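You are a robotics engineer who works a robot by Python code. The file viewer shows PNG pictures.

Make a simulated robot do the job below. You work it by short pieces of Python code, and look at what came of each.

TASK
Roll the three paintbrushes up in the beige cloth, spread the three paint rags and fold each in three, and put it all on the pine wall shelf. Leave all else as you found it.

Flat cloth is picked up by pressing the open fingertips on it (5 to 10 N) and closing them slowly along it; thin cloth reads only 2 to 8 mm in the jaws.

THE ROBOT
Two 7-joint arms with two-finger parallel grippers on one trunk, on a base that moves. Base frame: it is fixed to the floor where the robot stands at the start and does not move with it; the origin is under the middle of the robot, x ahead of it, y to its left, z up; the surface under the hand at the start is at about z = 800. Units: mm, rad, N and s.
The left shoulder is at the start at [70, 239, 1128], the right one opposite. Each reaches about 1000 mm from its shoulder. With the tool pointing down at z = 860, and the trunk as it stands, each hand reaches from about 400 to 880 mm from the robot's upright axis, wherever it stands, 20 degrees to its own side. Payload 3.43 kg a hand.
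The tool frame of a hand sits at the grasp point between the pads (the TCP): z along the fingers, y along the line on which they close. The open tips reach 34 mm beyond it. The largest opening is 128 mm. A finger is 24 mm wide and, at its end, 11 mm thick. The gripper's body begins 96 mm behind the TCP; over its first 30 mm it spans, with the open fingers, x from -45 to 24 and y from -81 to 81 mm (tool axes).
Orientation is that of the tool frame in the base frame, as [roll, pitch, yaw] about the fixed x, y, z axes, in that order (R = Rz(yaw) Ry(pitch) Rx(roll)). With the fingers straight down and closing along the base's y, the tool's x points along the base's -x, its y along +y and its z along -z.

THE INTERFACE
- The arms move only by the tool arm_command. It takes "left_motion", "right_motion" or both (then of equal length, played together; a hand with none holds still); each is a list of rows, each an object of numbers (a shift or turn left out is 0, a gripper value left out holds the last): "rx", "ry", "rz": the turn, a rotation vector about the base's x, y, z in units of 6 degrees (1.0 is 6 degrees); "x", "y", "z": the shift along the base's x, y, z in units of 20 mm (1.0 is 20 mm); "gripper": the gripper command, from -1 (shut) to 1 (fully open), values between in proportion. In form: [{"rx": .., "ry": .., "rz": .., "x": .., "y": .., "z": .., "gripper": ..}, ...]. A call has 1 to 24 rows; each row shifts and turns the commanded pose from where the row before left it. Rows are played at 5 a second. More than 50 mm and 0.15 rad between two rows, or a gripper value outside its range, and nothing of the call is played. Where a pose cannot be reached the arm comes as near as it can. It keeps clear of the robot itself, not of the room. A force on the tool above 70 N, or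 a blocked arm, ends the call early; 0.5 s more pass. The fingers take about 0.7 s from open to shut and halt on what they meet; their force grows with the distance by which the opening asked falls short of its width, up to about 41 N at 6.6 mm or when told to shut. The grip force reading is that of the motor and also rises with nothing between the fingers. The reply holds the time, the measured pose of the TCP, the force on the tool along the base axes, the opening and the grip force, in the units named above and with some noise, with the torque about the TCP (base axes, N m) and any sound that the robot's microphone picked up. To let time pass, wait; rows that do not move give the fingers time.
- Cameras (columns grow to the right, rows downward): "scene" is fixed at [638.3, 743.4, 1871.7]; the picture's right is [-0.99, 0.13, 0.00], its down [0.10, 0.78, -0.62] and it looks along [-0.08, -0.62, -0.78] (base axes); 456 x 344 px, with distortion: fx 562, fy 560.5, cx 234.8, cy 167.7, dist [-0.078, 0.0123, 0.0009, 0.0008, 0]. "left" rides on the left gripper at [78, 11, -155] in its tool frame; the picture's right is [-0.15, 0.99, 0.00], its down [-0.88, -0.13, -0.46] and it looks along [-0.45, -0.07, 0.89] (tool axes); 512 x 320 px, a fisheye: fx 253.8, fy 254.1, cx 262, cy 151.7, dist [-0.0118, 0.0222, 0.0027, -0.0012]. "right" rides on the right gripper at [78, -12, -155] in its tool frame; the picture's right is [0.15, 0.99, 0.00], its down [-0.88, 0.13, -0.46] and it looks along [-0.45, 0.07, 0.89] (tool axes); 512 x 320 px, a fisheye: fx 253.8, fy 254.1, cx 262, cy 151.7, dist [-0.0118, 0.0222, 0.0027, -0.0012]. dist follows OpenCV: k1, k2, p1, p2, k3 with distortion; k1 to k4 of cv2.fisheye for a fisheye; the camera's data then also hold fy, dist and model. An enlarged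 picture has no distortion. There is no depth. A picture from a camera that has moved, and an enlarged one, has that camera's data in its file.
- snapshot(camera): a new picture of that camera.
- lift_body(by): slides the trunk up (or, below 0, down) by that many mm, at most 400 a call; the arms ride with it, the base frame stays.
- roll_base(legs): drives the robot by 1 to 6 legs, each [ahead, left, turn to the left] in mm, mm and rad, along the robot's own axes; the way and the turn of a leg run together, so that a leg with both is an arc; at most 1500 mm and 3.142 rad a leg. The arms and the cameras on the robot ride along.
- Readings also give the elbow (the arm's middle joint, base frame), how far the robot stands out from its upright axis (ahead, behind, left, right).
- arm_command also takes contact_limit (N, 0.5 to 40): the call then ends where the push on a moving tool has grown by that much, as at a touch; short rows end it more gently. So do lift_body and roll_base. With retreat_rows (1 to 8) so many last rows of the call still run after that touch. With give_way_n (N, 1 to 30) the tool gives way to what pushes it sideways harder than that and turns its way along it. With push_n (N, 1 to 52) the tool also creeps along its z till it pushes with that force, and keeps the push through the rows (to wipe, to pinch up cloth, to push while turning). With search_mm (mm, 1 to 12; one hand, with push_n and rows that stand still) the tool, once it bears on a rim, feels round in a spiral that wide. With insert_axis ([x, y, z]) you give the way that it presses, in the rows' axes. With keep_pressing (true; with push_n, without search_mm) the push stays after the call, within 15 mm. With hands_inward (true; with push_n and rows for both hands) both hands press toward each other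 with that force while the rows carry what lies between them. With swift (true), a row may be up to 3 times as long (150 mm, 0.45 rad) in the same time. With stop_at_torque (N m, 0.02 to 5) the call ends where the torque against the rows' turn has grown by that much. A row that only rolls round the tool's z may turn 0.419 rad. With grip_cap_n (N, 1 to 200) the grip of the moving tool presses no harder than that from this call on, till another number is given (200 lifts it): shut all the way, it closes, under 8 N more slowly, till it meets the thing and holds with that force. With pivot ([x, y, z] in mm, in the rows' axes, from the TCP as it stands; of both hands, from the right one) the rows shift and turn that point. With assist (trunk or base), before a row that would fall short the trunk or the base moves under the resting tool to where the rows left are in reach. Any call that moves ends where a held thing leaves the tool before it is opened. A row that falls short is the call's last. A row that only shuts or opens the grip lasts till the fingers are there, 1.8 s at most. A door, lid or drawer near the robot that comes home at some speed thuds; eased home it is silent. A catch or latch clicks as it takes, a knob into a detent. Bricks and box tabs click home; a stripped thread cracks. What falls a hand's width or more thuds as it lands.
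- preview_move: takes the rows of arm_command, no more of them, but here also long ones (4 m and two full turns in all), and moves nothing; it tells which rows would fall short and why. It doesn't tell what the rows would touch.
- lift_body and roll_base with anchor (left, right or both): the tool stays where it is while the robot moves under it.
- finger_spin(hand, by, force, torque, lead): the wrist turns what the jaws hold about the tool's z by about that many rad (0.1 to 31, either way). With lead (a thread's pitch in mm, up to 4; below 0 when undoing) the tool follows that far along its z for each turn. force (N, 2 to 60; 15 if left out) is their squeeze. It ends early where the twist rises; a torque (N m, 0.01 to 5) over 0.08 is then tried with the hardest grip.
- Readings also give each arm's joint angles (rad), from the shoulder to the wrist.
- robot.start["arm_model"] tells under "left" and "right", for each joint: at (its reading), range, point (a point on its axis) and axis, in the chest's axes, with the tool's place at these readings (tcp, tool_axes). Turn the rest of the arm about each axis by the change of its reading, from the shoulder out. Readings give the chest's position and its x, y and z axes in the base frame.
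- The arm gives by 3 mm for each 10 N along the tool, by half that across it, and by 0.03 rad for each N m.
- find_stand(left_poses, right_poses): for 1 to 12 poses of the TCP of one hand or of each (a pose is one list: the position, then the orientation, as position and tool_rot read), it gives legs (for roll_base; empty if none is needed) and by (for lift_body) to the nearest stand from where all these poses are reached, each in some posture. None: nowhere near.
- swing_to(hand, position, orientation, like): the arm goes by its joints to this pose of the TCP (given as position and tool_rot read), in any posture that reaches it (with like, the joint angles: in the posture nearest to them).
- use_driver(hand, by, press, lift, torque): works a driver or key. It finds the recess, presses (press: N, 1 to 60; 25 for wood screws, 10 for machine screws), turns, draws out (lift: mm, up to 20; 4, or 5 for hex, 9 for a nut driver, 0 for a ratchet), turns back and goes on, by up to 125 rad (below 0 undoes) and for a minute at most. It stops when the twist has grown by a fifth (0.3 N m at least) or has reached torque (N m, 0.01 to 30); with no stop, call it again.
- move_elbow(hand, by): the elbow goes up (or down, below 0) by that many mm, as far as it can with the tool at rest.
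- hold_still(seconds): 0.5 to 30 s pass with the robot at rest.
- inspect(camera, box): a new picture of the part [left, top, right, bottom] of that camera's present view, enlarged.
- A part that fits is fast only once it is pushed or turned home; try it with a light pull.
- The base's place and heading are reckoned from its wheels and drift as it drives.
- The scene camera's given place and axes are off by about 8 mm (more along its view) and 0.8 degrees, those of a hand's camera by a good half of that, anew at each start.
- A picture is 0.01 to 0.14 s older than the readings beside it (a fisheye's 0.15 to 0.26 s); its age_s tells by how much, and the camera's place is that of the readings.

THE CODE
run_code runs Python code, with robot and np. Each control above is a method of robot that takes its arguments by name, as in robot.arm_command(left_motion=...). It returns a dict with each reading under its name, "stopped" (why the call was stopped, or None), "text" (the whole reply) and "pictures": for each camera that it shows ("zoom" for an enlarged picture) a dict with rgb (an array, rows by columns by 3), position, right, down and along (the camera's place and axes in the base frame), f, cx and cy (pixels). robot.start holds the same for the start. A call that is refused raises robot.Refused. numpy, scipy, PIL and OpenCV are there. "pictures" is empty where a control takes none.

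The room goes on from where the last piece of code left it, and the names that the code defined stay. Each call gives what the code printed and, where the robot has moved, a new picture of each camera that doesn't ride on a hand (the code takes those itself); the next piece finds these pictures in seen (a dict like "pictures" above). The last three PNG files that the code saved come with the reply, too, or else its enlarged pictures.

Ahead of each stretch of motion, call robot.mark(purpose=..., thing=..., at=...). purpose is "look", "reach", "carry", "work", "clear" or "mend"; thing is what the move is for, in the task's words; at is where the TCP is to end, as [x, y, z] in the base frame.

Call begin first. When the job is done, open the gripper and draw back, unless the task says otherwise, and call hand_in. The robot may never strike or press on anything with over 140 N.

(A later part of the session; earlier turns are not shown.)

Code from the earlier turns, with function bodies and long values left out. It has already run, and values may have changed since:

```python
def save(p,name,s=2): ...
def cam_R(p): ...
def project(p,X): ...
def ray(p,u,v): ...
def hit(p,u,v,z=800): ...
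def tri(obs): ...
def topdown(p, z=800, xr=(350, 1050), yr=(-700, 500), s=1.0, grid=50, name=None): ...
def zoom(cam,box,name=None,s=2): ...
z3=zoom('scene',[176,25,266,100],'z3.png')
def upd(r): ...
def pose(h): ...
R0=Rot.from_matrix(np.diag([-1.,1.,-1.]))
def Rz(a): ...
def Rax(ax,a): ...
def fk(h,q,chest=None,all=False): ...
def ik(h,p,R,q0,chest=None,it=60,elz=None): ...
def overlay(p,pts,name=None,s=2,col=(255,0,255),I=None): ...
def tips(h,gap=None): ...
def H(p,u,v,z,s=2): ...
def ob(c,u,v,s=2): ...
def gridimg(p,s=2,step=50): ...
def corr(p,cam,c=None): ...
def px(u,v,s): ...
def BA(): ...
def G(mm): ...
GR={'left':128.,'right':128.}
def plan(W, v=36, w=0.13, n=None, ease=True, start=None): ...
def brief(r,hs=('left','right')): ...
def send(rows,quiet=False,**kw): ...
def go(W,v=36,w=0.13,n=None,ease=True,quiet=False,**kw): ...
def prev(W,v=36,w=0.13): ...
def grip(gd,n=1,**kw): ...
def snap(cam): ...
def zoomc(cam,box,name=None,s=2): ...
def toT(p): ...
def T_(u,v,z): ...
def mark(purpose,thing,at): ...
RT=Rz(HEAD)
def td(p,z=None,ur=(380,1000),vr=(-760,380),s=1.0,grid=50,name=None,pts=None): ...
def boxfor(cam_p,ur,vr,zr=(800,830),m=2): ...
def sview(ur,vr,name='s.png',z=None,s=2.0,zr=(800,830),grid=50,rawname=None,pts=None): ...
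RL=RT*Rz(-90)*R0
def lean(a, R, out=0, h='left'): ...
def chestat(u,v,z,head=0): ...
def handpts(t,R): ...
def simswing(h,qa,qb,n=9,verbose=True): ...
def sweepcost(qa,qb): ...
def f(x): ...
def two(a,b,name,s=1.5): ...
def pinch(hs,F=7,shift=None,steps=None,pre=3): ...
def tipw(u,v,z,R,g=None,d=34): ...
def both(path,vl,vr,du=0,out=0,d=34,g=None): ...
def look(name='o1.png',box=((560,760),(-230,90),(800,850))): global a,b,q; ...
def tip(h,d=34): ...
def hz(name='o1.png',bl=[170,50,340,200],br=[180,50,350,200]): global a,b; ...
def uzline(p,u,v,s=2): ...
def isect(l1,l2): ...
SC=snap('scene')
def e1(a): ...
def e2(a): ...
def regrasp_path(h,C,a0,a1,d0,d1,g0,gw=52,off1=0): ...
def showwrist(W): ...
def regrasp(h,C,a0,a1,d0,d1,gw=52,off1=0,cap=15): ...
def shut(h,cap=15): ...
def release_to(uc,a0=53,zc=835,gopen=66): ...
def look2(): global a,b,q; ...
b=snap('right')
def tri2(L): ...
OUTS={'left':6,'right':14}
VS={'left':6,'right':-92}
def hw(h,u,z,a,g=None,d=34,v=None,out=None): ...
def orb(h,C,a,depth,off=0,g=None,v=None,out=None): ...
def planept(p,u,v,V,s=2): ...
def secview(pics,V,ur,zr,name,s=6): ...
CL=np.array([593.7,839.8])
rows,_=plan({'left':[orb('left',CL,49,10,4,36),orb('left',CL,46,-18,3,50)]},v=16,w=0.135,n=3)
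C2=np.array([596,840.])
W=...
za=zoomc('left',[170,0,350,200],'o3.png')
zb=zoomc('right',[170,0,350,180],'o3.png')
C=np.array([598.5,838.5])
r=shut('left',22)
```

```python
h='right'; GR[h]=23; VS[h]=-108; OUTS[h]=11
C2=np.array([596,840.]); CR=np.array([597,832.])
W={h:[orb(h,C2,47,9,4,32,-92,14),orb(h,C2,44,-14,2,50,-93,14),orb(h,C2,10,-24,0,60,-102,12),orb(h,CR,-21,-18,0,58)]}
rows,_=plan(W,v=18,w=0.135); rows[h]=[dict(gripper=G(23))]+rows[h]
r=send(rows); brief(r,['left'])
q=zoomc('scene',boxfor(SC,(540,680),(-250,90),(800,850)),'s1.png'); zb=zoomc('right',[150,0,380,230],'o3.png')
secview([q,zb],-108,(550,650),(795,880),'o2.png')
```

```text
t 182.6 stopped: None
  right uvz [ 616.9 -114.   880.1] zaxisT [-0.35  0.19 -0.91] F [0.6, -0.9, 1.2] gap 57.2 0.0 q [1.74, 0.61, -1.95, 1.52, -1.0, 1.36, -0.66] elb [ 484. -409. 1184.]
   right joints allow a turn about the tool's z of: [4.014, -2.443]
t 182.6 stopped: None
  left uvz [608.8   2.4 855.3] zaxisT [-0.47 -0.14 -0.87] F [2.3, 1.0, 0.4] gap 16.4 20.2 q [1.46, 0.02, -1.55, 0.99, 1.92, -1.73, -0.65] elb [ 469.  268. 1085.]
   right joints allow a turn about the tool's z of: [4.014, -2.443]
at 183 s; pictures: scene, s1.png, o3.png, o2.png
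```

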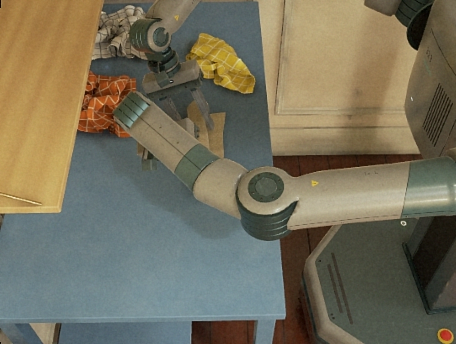

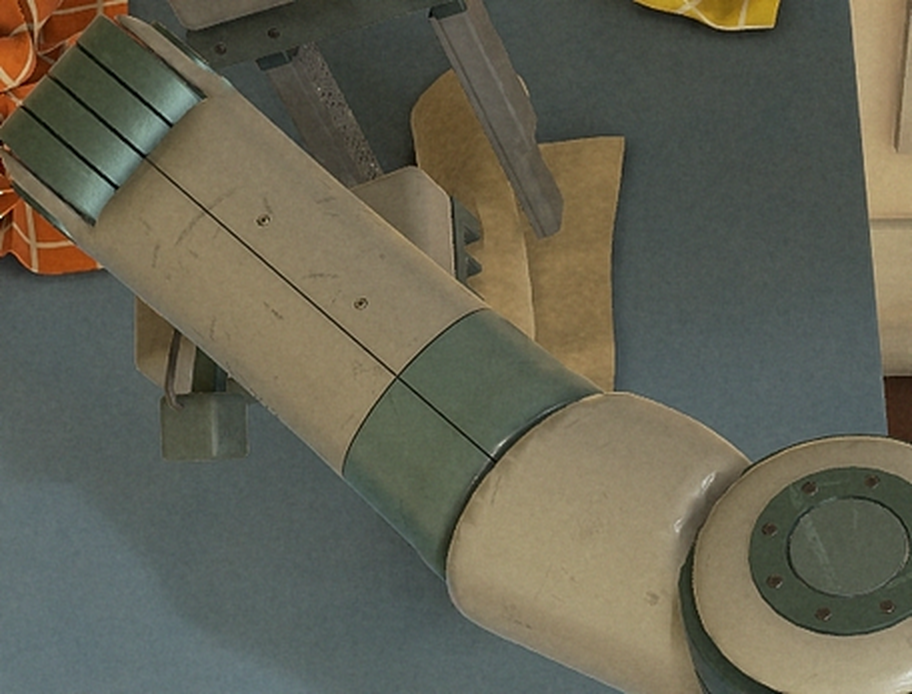

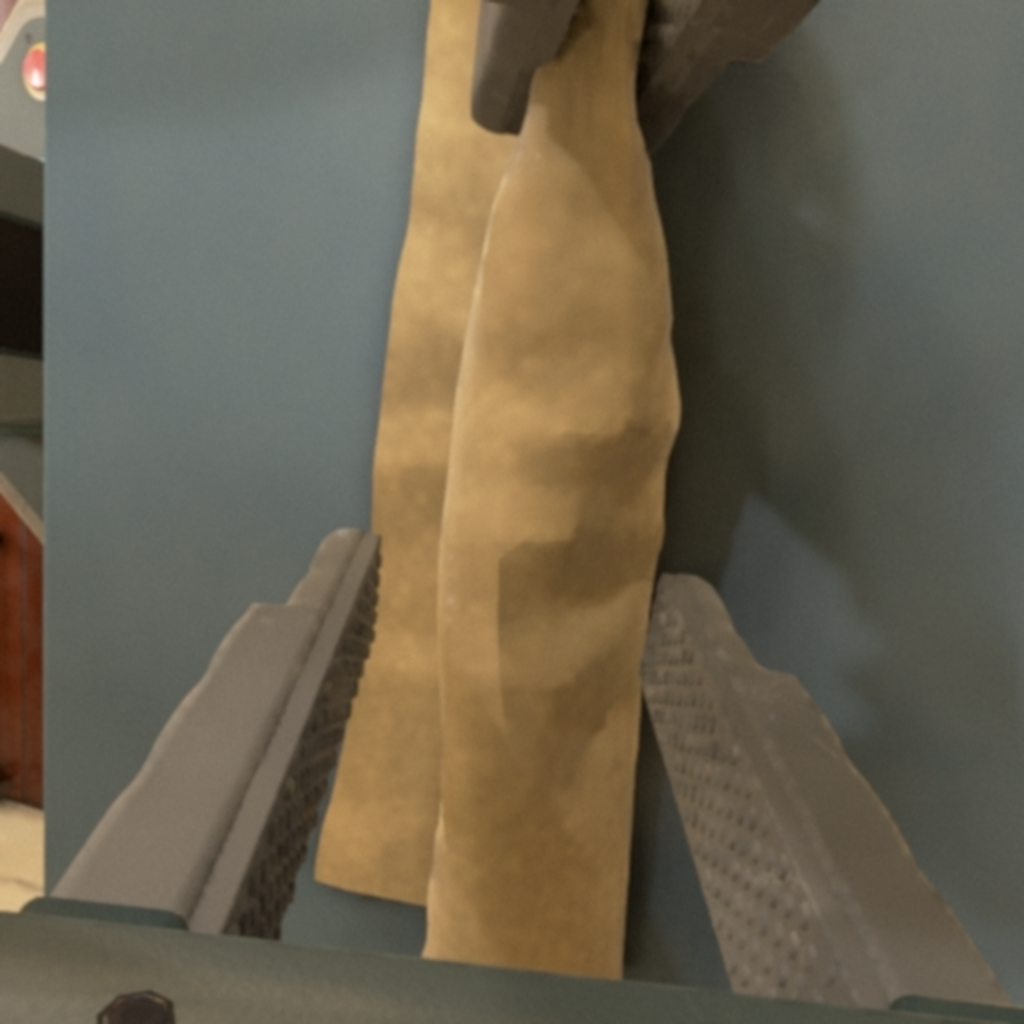

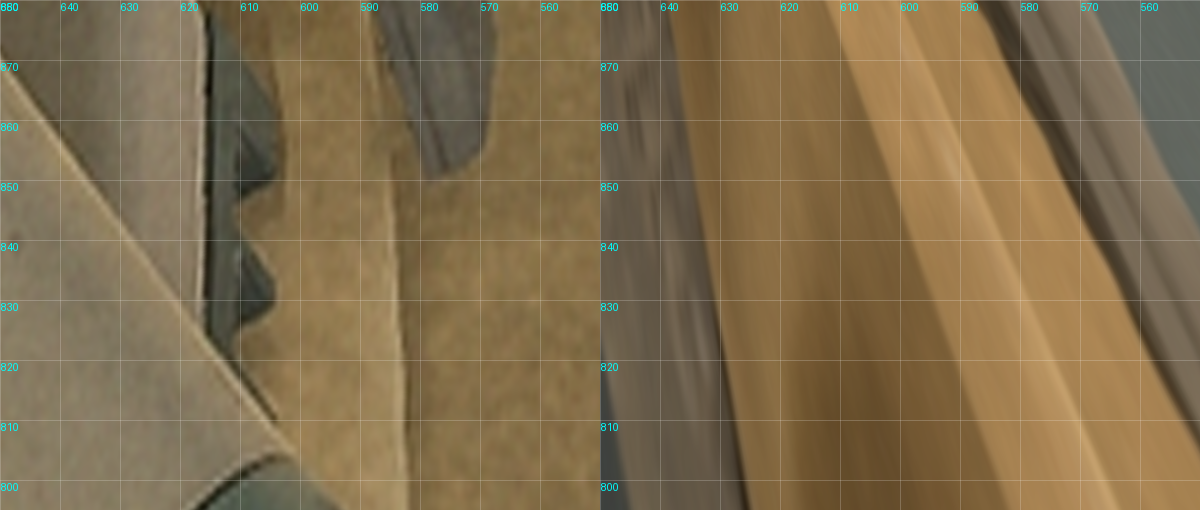

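```python
CR=np.array([606,826.])
r=go({'right':[orb('right',CR,-17,-6,0,60),orb('right',CR,-15,9,0,58)]},v=10,quiet=True)
rows,_=plan({'right':[orb('right',CR,-15,13,-2,36)]},n=2); rows['right'].append(dict(gripper=-1))
r=send(rows,grip_cap_n=22); print(tip('right'))
C=np.array([598.5,838.5])
W={'left':[orb('left',(599,838),-5,14,1),orb('left',(599,838),20,14,1),orb('left',(599,838),44,14,1)],
   'right':[orb('right',(604,832),6,13,-2),orb('right',(602,836),27,13,-2),orb('right',(600,838),48,13,-2)]}
r=go(W,v=18,w=0.13)
look(box=((540,680),(-250,90),(800,850)))
q=zoomc('scene',boxfor(SC,(560,660),(-10,90),(800,855)),'s2.png')
```

```text
t 186.7 stopped: None
  right uvz [ 608.4 -114.2  846.4] zaxisT [-0.26  0.19 -0.95] F [-3.8, -1.0, 2.6] gap 17.4 20.2 q [1.74, 0.64, -2.0, 1.63, -1.11, 1.22, -0.61] elb [ 479. -420. 1180.]
   right joints allow a turn about the tool's z of: [3.84, -2.443]
[ 599.49 -107.86  814.2 ]
t 189.8 stopped: None
  left uvz [584.1   2.8 853.1] zaxisT [ 0.68 -0.14 -0.72] F [-0.3, -1.0, -0.6] gap 16.1 19.4 q [1.5, 0.24, -1.82, 2.1, 0.58, -1.44, 0.27] elb [ 454.  365. 1096.]
  right uvz [ 584.  -114.9  850. ] zaxisT [ 0.73  0.19 -0.65] F [-2.4, 0.5, -1.1] gap 16.4 20.8 q [1.64, 0.76, -2.13, 2.42, -2.84, 1.34, 0.46] elb [ 455. -466. 1139.]
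   left joints allow a turn about the tool's z of: [4.189, -4.014] | right joints allow a turn about the tool's z of: [3.491, -3.665]
at 191 s; pictures: scene, o1.png, s1.png, s2.png
```

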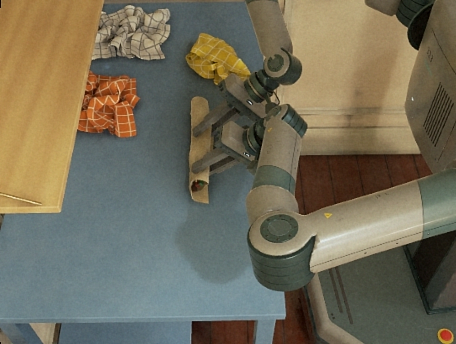

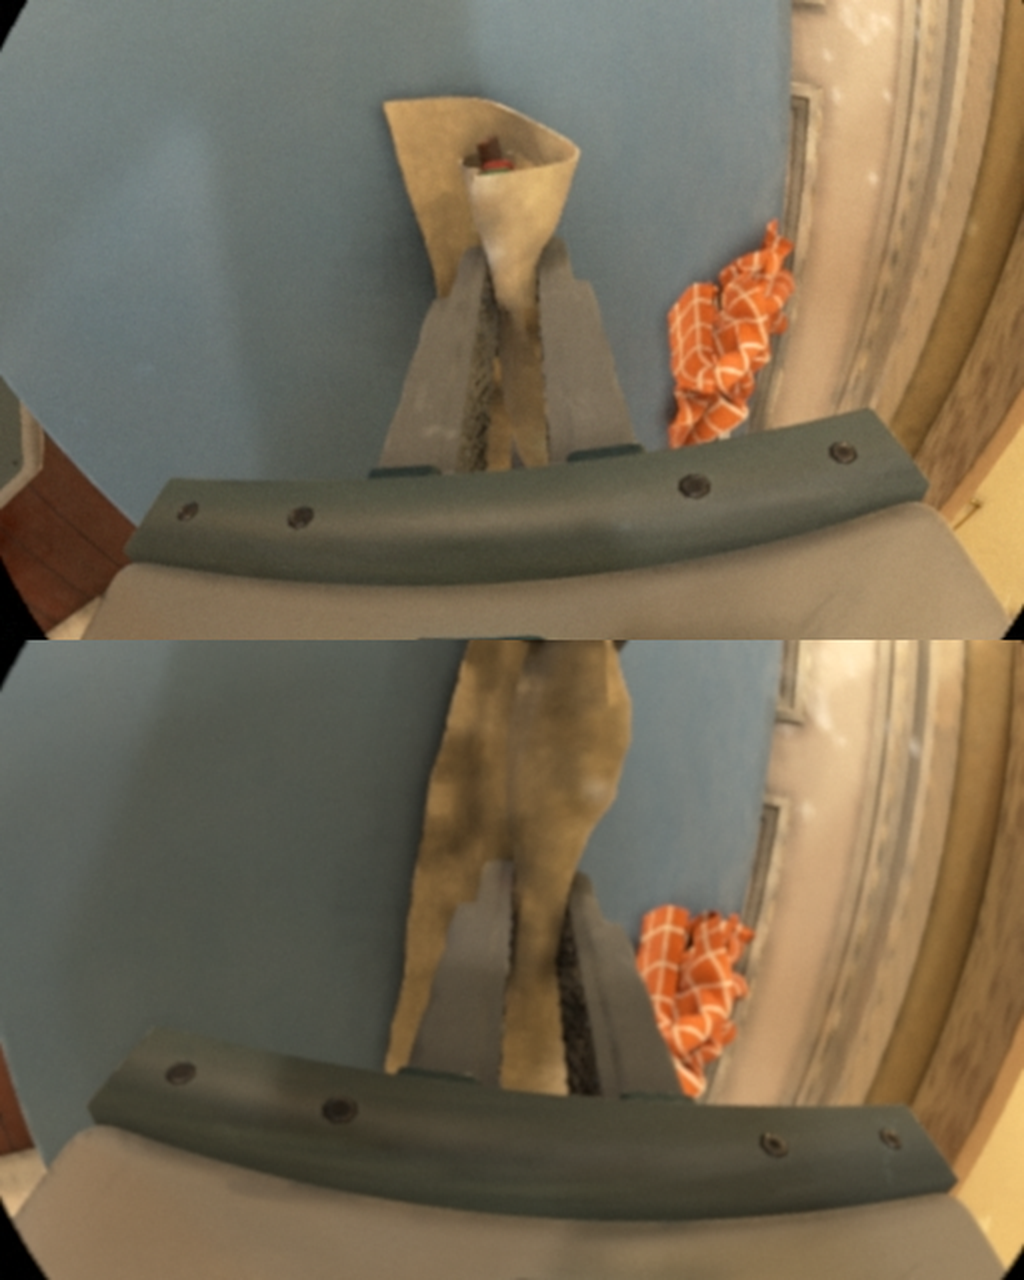

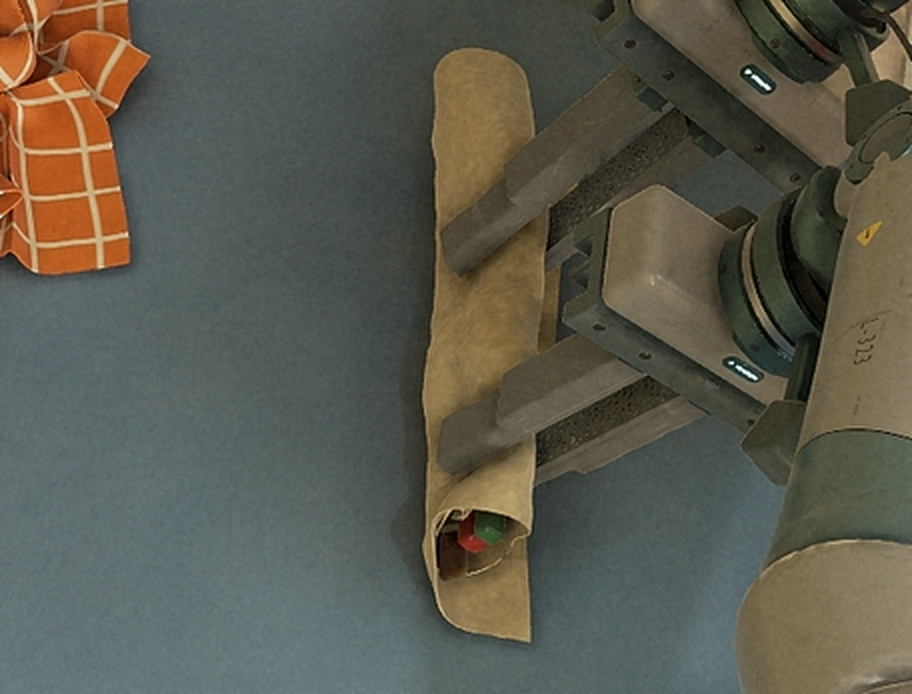

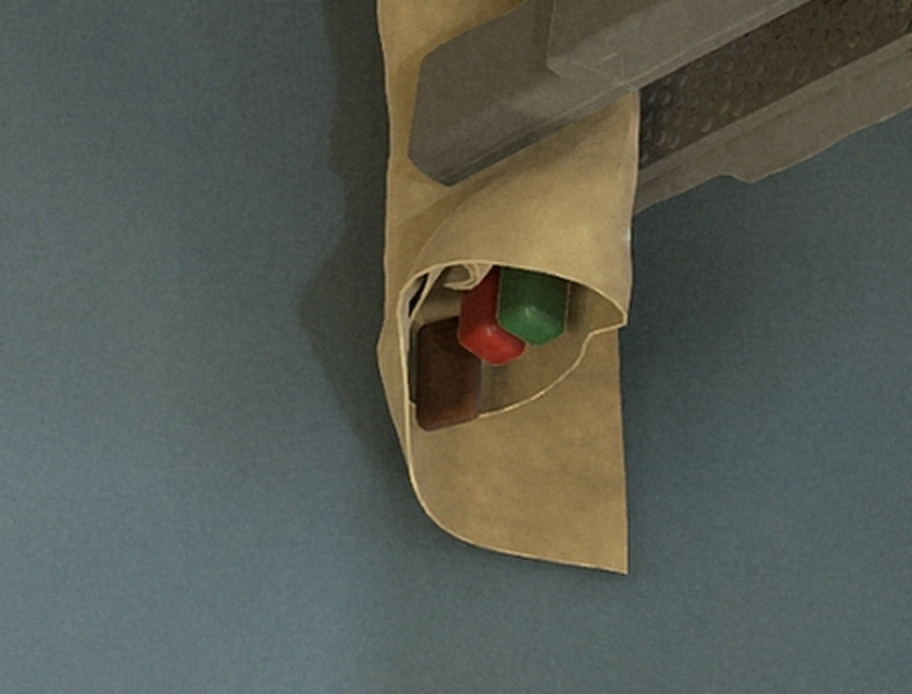

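```python
tl=tip('left'); tr=tip('right'); print(tl,tr)
path=[(18,35,0),(90,115,0),(165,143,-2),(200,145,-9.5)]
W={'left':[hw('left',tl[0]+du,tl[2]+dz,44,v=tl[1]+dv) for du,dv,dz in path],'right':[hw('right',tr[0]+du,tr[2]+dz,47,v=tr[1]+dv) for du,dv,dz in path]}
prev(W)
mark('carry','rolled beige cloth with the brushes',W['left'][-1][0])
r=go(W,v=24)
look(box=((740,880),(-110,240),(800,850)))
```

```text
[607.32  -1.93 828.74] [ 608.98 -108.49  827.84]
every row is in reach
t 196.8 stopped: None
  left uvz [784.  148.2 844.2] zaxisT [ 0.69 -0.14 -0.71] F [-2.0, -2.3, -0.6] gap 16.1 19.4 q [1.55, 0.44, -1.85, 1.58, 0.79, -0.86, -0.2] elb [ 424.  442. 1111.]
  right uvz [785.1  30.7 841. ] zaxisT [ 0.72  0.2  -0.67] F [-2.5, 2.6, -0.8] gap 16.4 20.2 q [1.63, 0.37, -2.0, 1.65, -2.5, 0.96, 0.22] elb [ 518. -312. 1137.]
   left joints allow a turn about the tool's z of: [3.491, -4.538] | right joints allow a turn about the tool's z of: [3.665, -3.665]
at 197 s; pictures: scene, o1.png, s1.png
```

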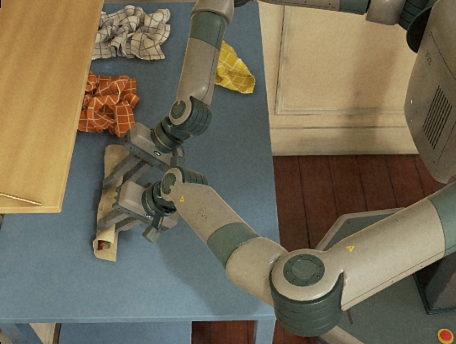

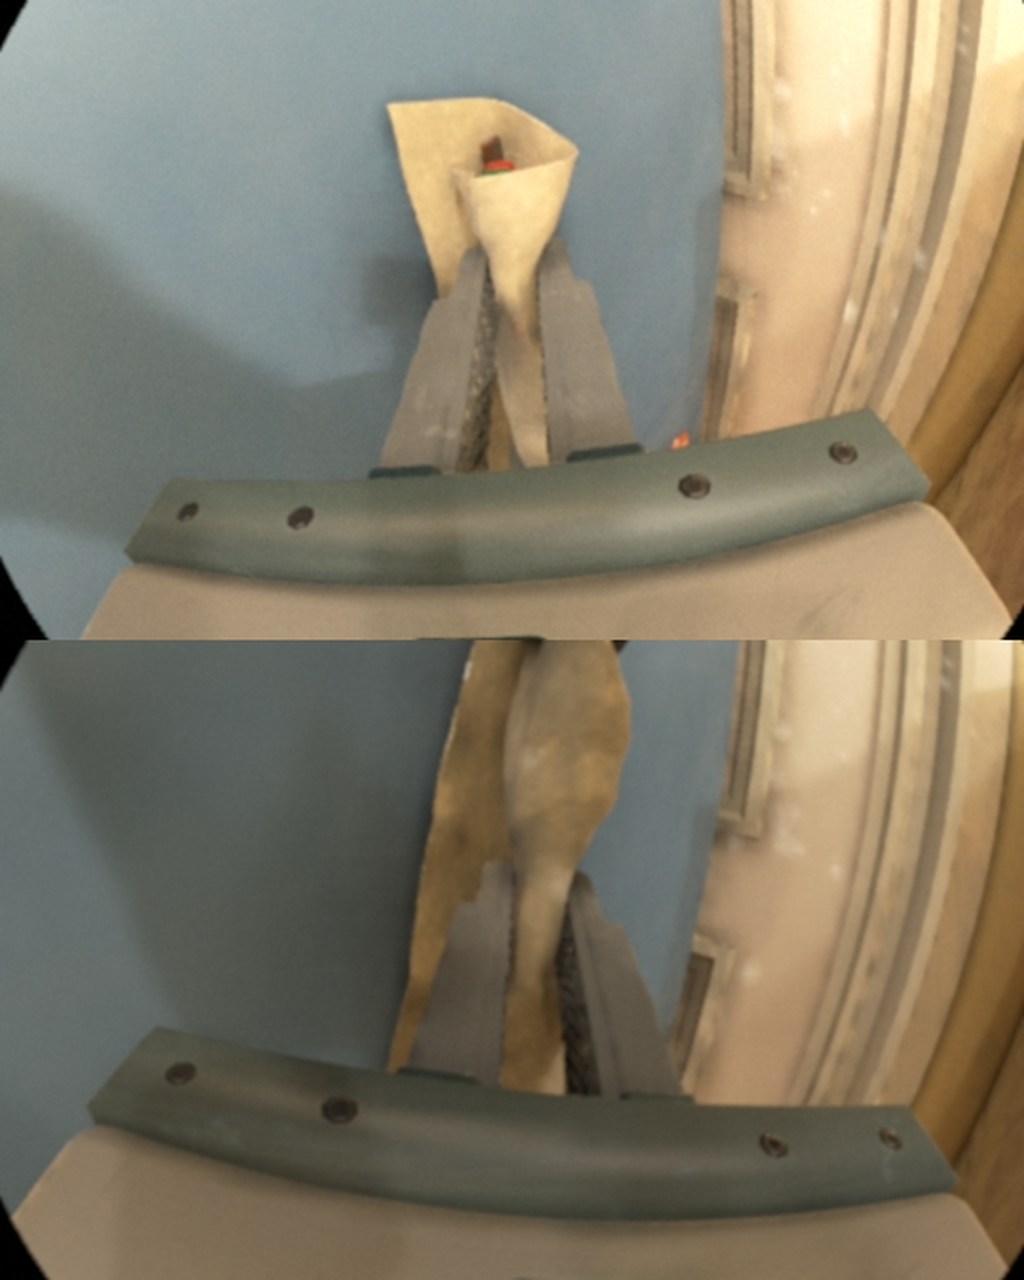

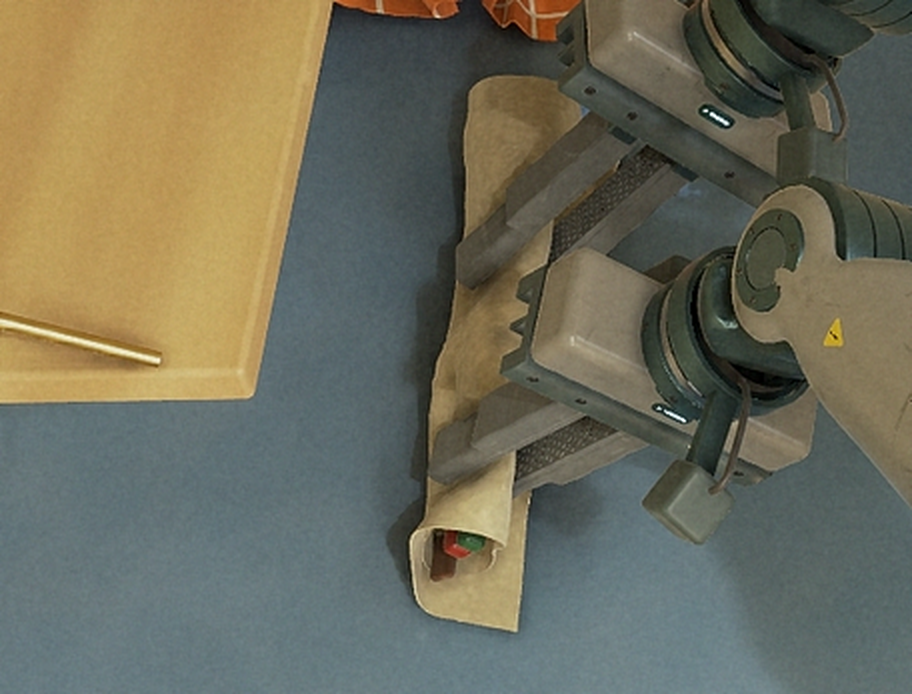

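```python
tl=tip('left'); tr=tip('right')
mark('clear','rolled beige cloth with the brushes',T_(700,140,900))
GR['left']=GR['right']=25
W={'left':[hw('left',tl[0]-10,tl[2]+8,44,36,v=tl[1]),hw('left',tl[0]-34,tl[2]+26,42,46,v=tl[1]),hw('left',tl[0]-75,tl[2]+70,30,46,v=tl[1]+5)],
   'right':[hw('right',tr[0]-10,tr[2]+8,47,36,v=tr[1]),hw('right',tr[0]-34,tr[2]+26,45,46,v=tr[1]),hw('right',tr[0]-75,tr[2]+70,30,46,v=tr[1]-25)]}
rows,_=plan(W,v=22,w=0.13)
for h in rows: rows[h]=[dict(gripper=G(25))]+rows[h]
r=send(rows,grip_cap_n=200)
look(box=((740,880),(-110,240),(800,850)))
q=zoomc('scene',boxfor(SC,(760,860),(140,240),(800,840)),'s2.png')
```

```text
t 204.6 stopped: None
  left uvz [716.2 152.8 918. ] zaxisT [ 0.5  -0.14 -0.86] F [-1.6, -0.7, -1.5] gap 46.3 0.0 q [1.74, 0.49, -1.83, 1.71, 1.24, -1.03, -0.36] elb [ 410.  462. 1185.]
  right uvz [718.3   5.3 917.3] zaxisT [ 0.49  0.19 -0.85] F [-0.7, 0.5, 0.4] gap 45.8 0.0 q [1.83, 0.46, -1.96, 1.78, -1.94, 1.01, -0.01] elb [ 499. -349. 1218.]
   left joints allow a turn about the tool's z of: [2.618, -4.538] | right joints allow a turn about the tool's z of: [3.84, -3.142]
at 205 s; pictures: scene, o1.png, s1.png, s2.png
```

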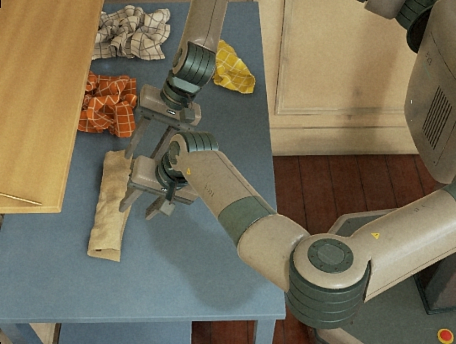

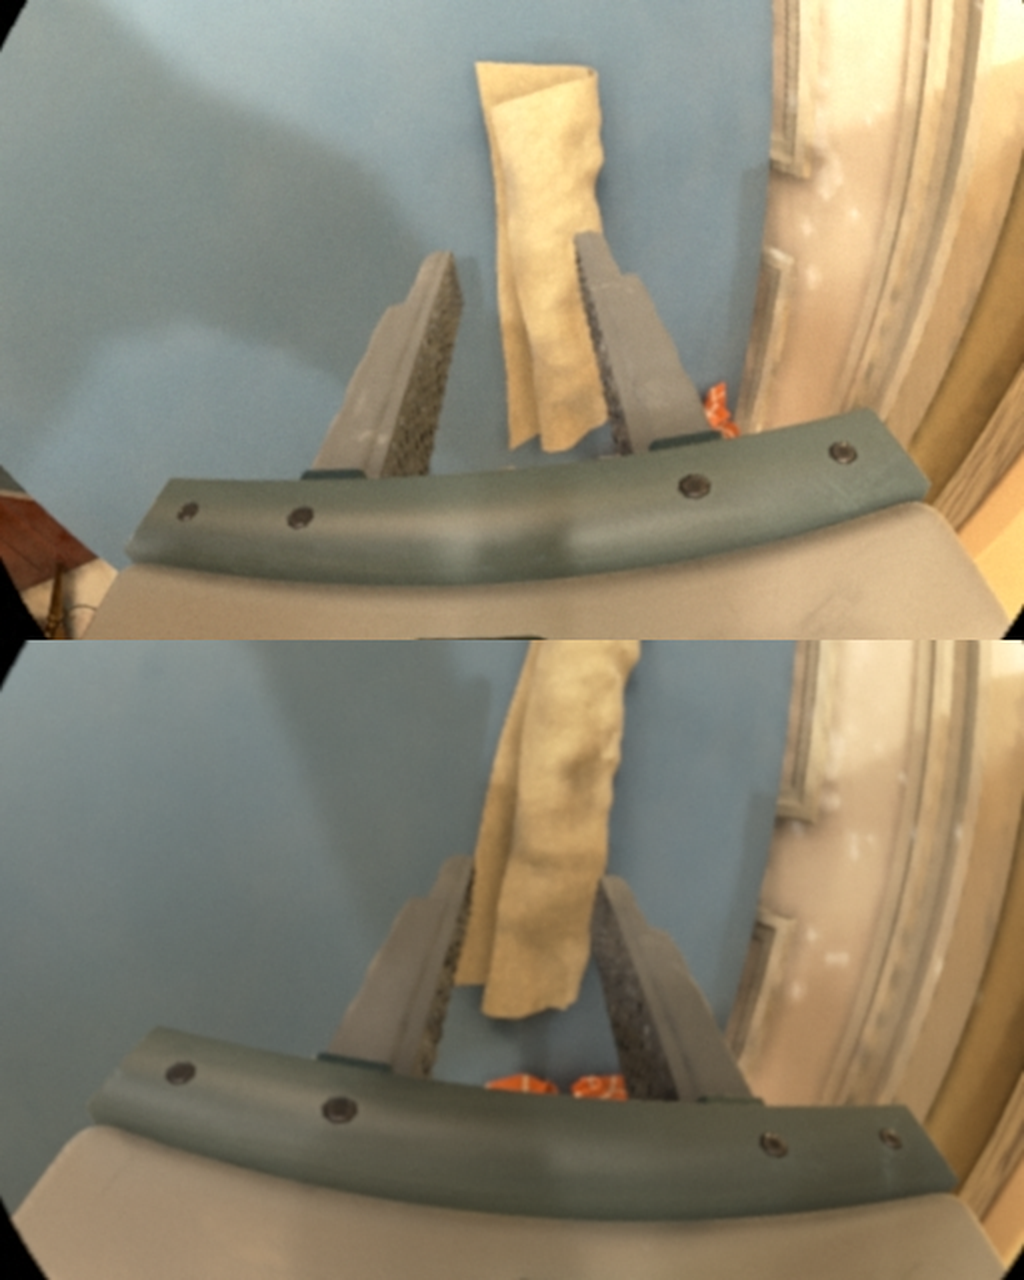

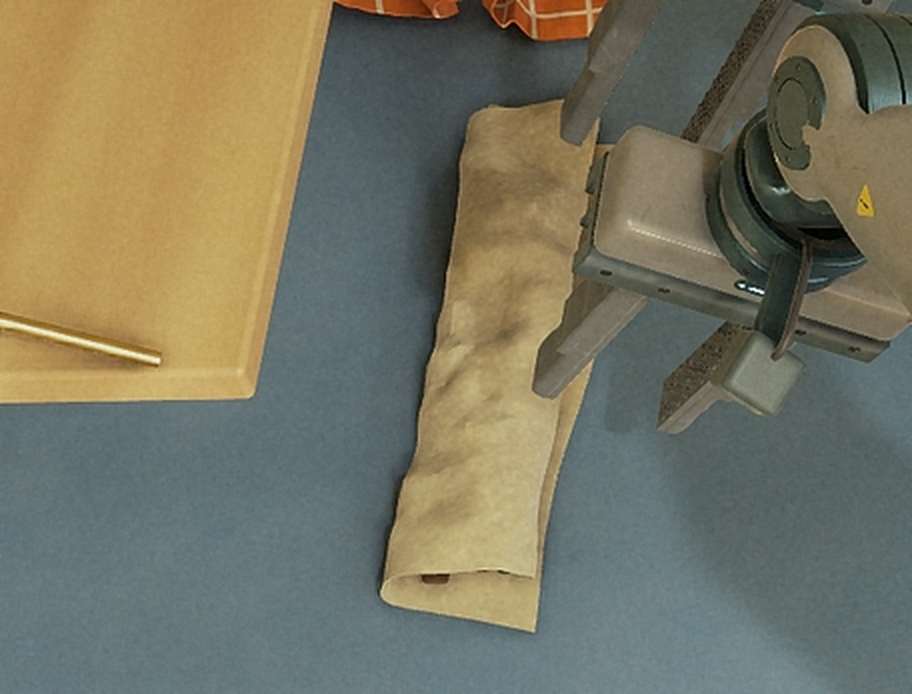

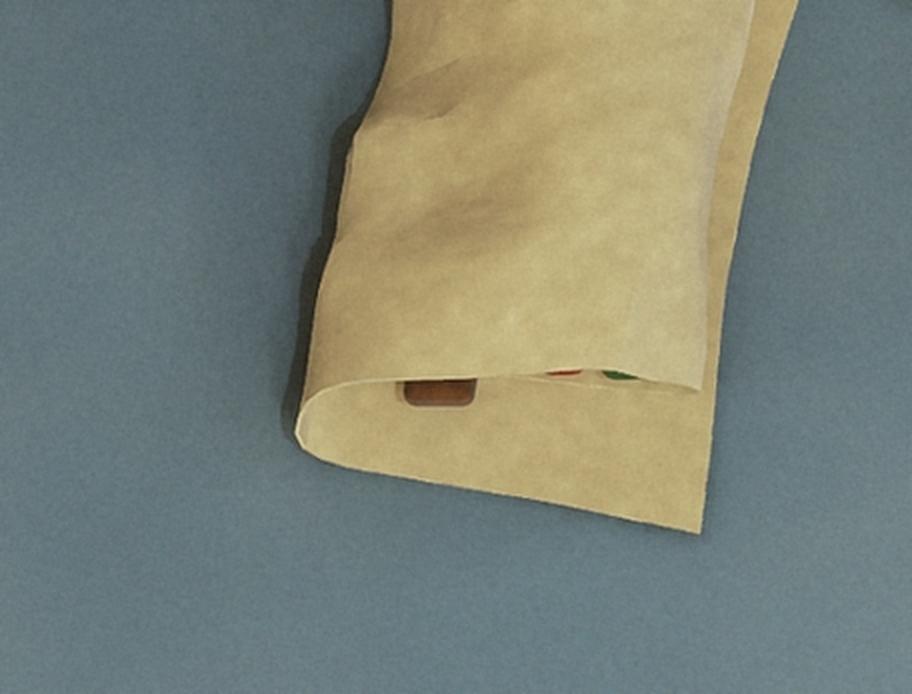

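```python
z3c=corr(z3,'scene')
for nm,(u,v,z) in dict(A=(745,627,803),B=(178,248,835),B2=(178,248,845),e1=(300,305,838),e2=(470,365,835),e3=(540,425,830),e4=(725,460,830),C=(262,80,820)).items(): print(nm,toT(H(z3c,u,v,z)).round())
q=zoomc('scene',[92,0,176,64],'s1.png')
q=zoomc('scene',[72,66,152,140],'s2.png')
```

```text
A [ 466. -286.  803.]
B [ 634. -419.  835.]
B2 [ 633. -407.  845.]
e1 [ 596. -389.  838.]
e2 [ 546. -365.  835.]
e3 [ 525. -344.  830.]
e4 [ 471. -328.  830.]
C [ 610. -518.  820.]
at 205 s; pictures: s1.png, s2.png
```

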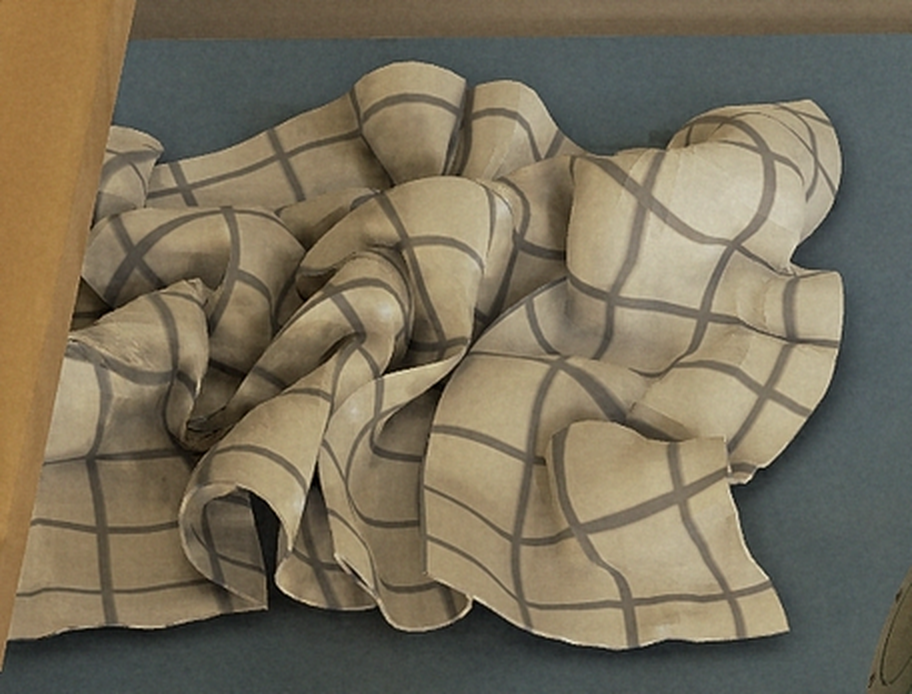

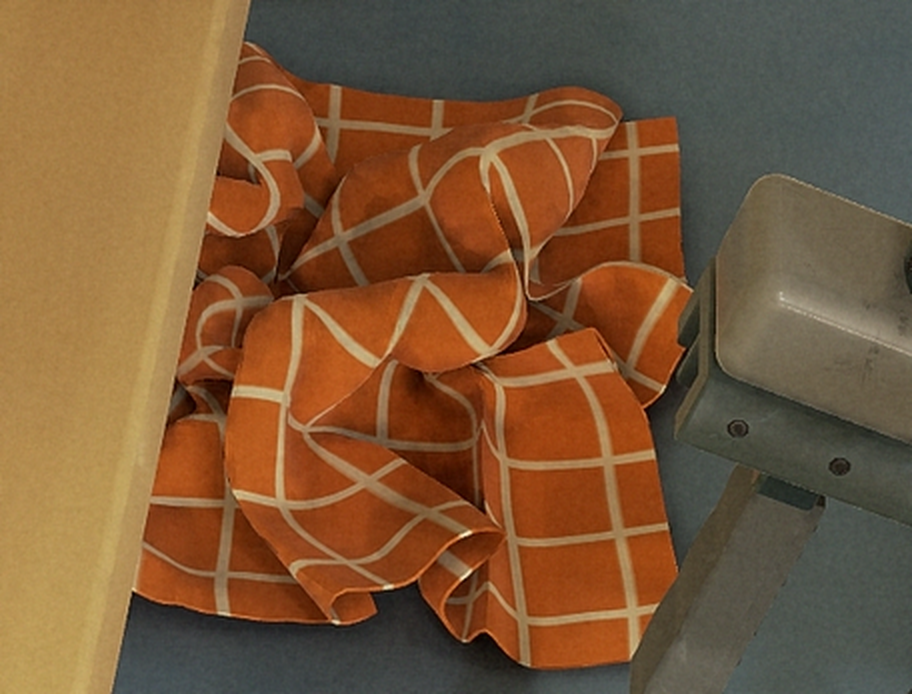

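```python
def RY(y): return RT*Rz(y)*R0     # yaw of the tool: 0 camera toward robot, -90 camera to the left
mark('reach','yellow rag',T_(610,-410,930))
W={'right':[tipw(660,-180,905,lean(12,RY(-75)),46),tipw(600,-395,905,RY(-40),46)],
   'left':[tipw(630,20,900,lean(12,RL),40),tipw(490,-150,890,RL,30)]}
prev(W)
r=go(W,v=40)
b=snap('right'); a=snap('left'); two(a,b,'o1.png',2)
zb=zoomc('right',[160,20,380,220],'o2.png')
q=zoomc('scene',[176,25,266,100],'s1.png')
```

```text
every row is in reach
t 208.1 stopped: None
  right uvz [ 600.1 -395.4  938.3] zaxisT [ 0.  0. -1.] F [0.8, -0.2, 0.8] gap 45.8 0.1 q [2.07, 1.16, -2.09, 1.82, -1.4, 1.46, -1.74] elb [ 320. -588. 1208.]
  left uvz [ 490.2 -151.2  924. ] zaxisT [-0. -0. -1.] F [0.4, 1.0, 0.4] gap 30.4 0.1 q [1.77, -0.18, -1.69, 1.56, 1.77, -1.42, 0.02] elb [ 461.  186. 1207.]
   left joints allow a turn about the tool's z of: [2.967, -3.142] | right joints allow a turn about the tool's z of: [4.712, -1.222]
at 208 s; pictures: scene, o1.png, o2.png, s1.png
```

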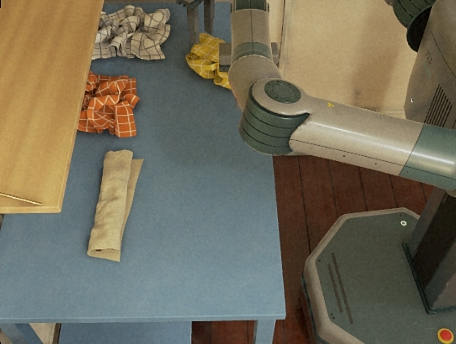

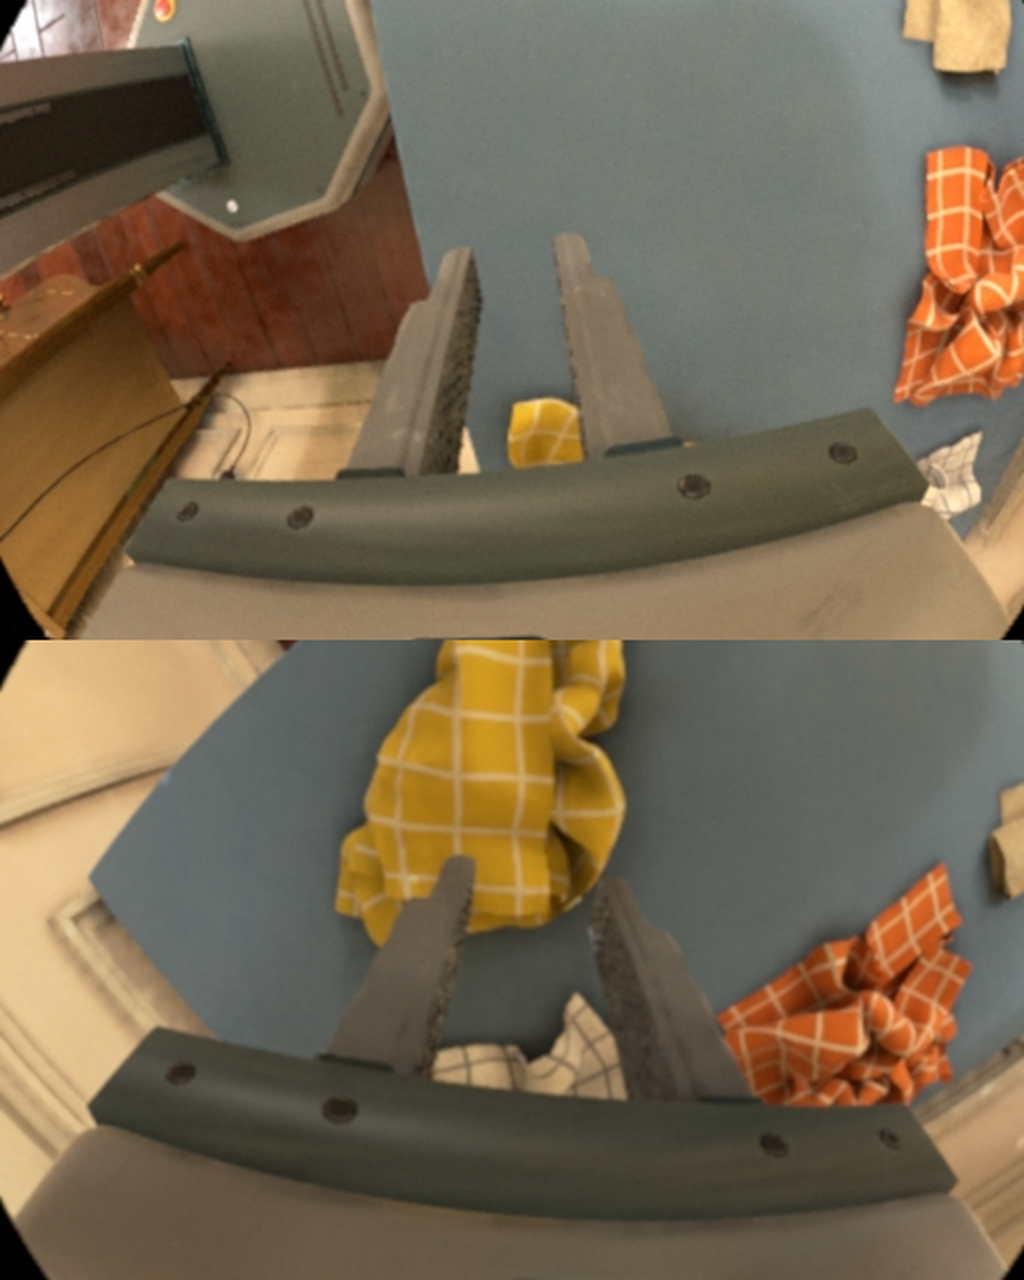

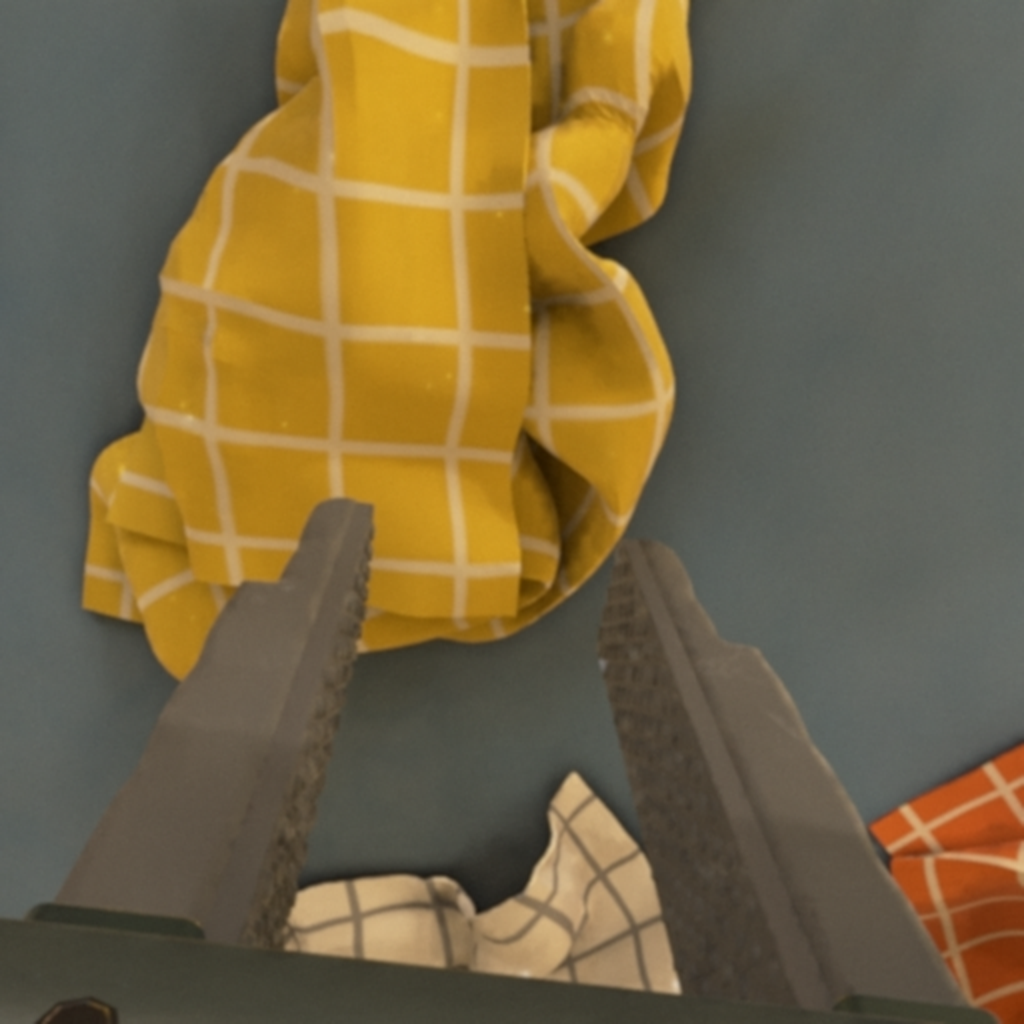

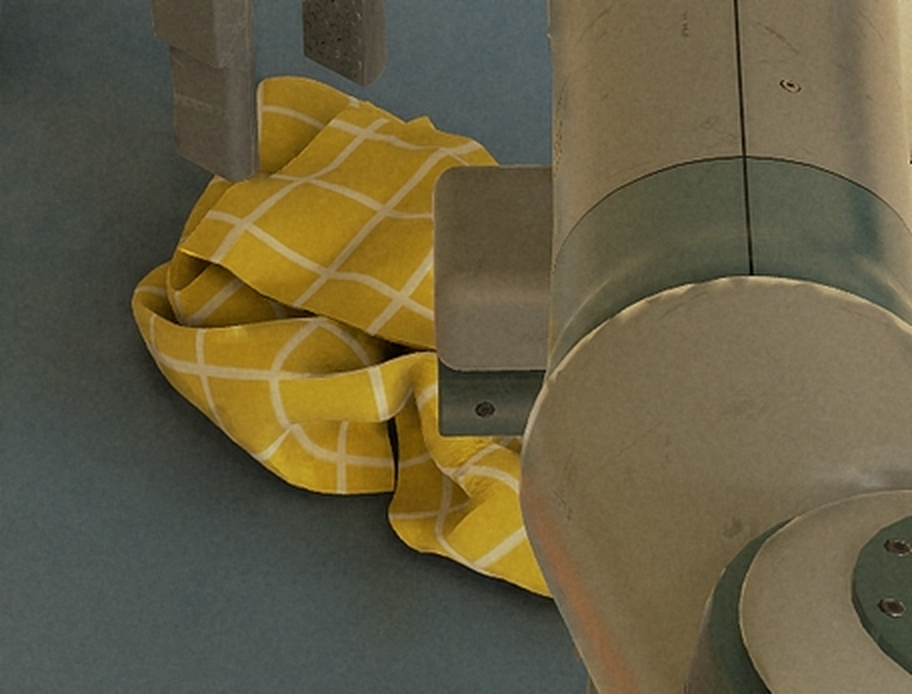

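```python
for nm,(p1,p2) in dict(B=((516,615),(178,248)),x1=((460,570),(243,222)),x2=((452,452),(327,276)),x3=((464,336),(401,297)),ed1=((519,568),(212,262)),ed2=((513,457),(296,305)),ed3=((530,342),(371,333)),top1=((461,619),(207,214)),x4=((334,447),(383,211)),under=((558,553),(185,315)),rim=((665,403),(277,375)),C=((185,680),(262,80))).items():
    print(nm,*tri2([(zb,*p1,2),(q,*p2,2)]))
```

```text
B [ 633.09 -405.85  846.12] [0.3 0.3]
x1 [ 613.06 -410.63  851.62] [0.1 0.1]
x2 [ 588.32 -397.73  841.57] [0.2 0.2]
x3 [ 565.76 -379.91  848.36] [0.1 0.1]
ed1 [ 622.32 -398.48  846.56] [0.2 0.1]
ed2 [ 597.55 -385.48  840.95] [0.2 0.2]
ed3 [ 575.08 -367.74  845.2 ] [0.2 0.2]
top1 [ 624.84 -417.96  849.2 ] [0.7 0.7]
x4 [ 571.17 -420.7   847.09] [0.1 0.1]
under [ 629.99 -389.79  833.02] [1.1 1.1]
rim [ 603.1  -347.25  847.56] [0.8 0.8]
C [ 608.13 -502.42  831.1 ] [1.6 1.6]
at 208 s; pictures: none, as the robot has not moved
```

```python
def tiltto(R,du,dv,ang):
    # lean the wrist toward the table direction (du,dv) by ang degrees
    d=RT.apply([du,dv,0]); ax=np.cross([0,0,1],d); return Rax(ax,ang)*R
RB=tiltto(RY(-33),0.549,0.836,20)
pB=np.array([622,-399,0])-10*np.array([0.549,0.836,0])+[0,0,842.5]
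up=-toT(RB.apply([0,0,1]))
mark('reach','yellow rag',tipw(*pB,RB)[0])
r=go({'right':[tipw(*(pB+up*28),RB,30),tipw(*pB,RB,28)]},v=14)
zb=zoomc('right',[200,70,330,190],'o2.png')
q=zoomc('scene',[180,28,230,68],'s1.png')
```

```text
t 210.0 stopped: None
  right uvz [ 622.5 -397.3  874.4] zaxisT [-0.19 -0.28 -0.94] F [1.1, 0.2, 0.8] gap 27.8 0.0 q [1.92, 0.91, -2.2, 1.64, -1.45, 1.56, -1.81] elb [ 404. -519. 1209.]
   right joints allow a turn about the tool's z of: [4.887, -1.047]
at 210 s; pictures: scene, o2.png, s1.png
```

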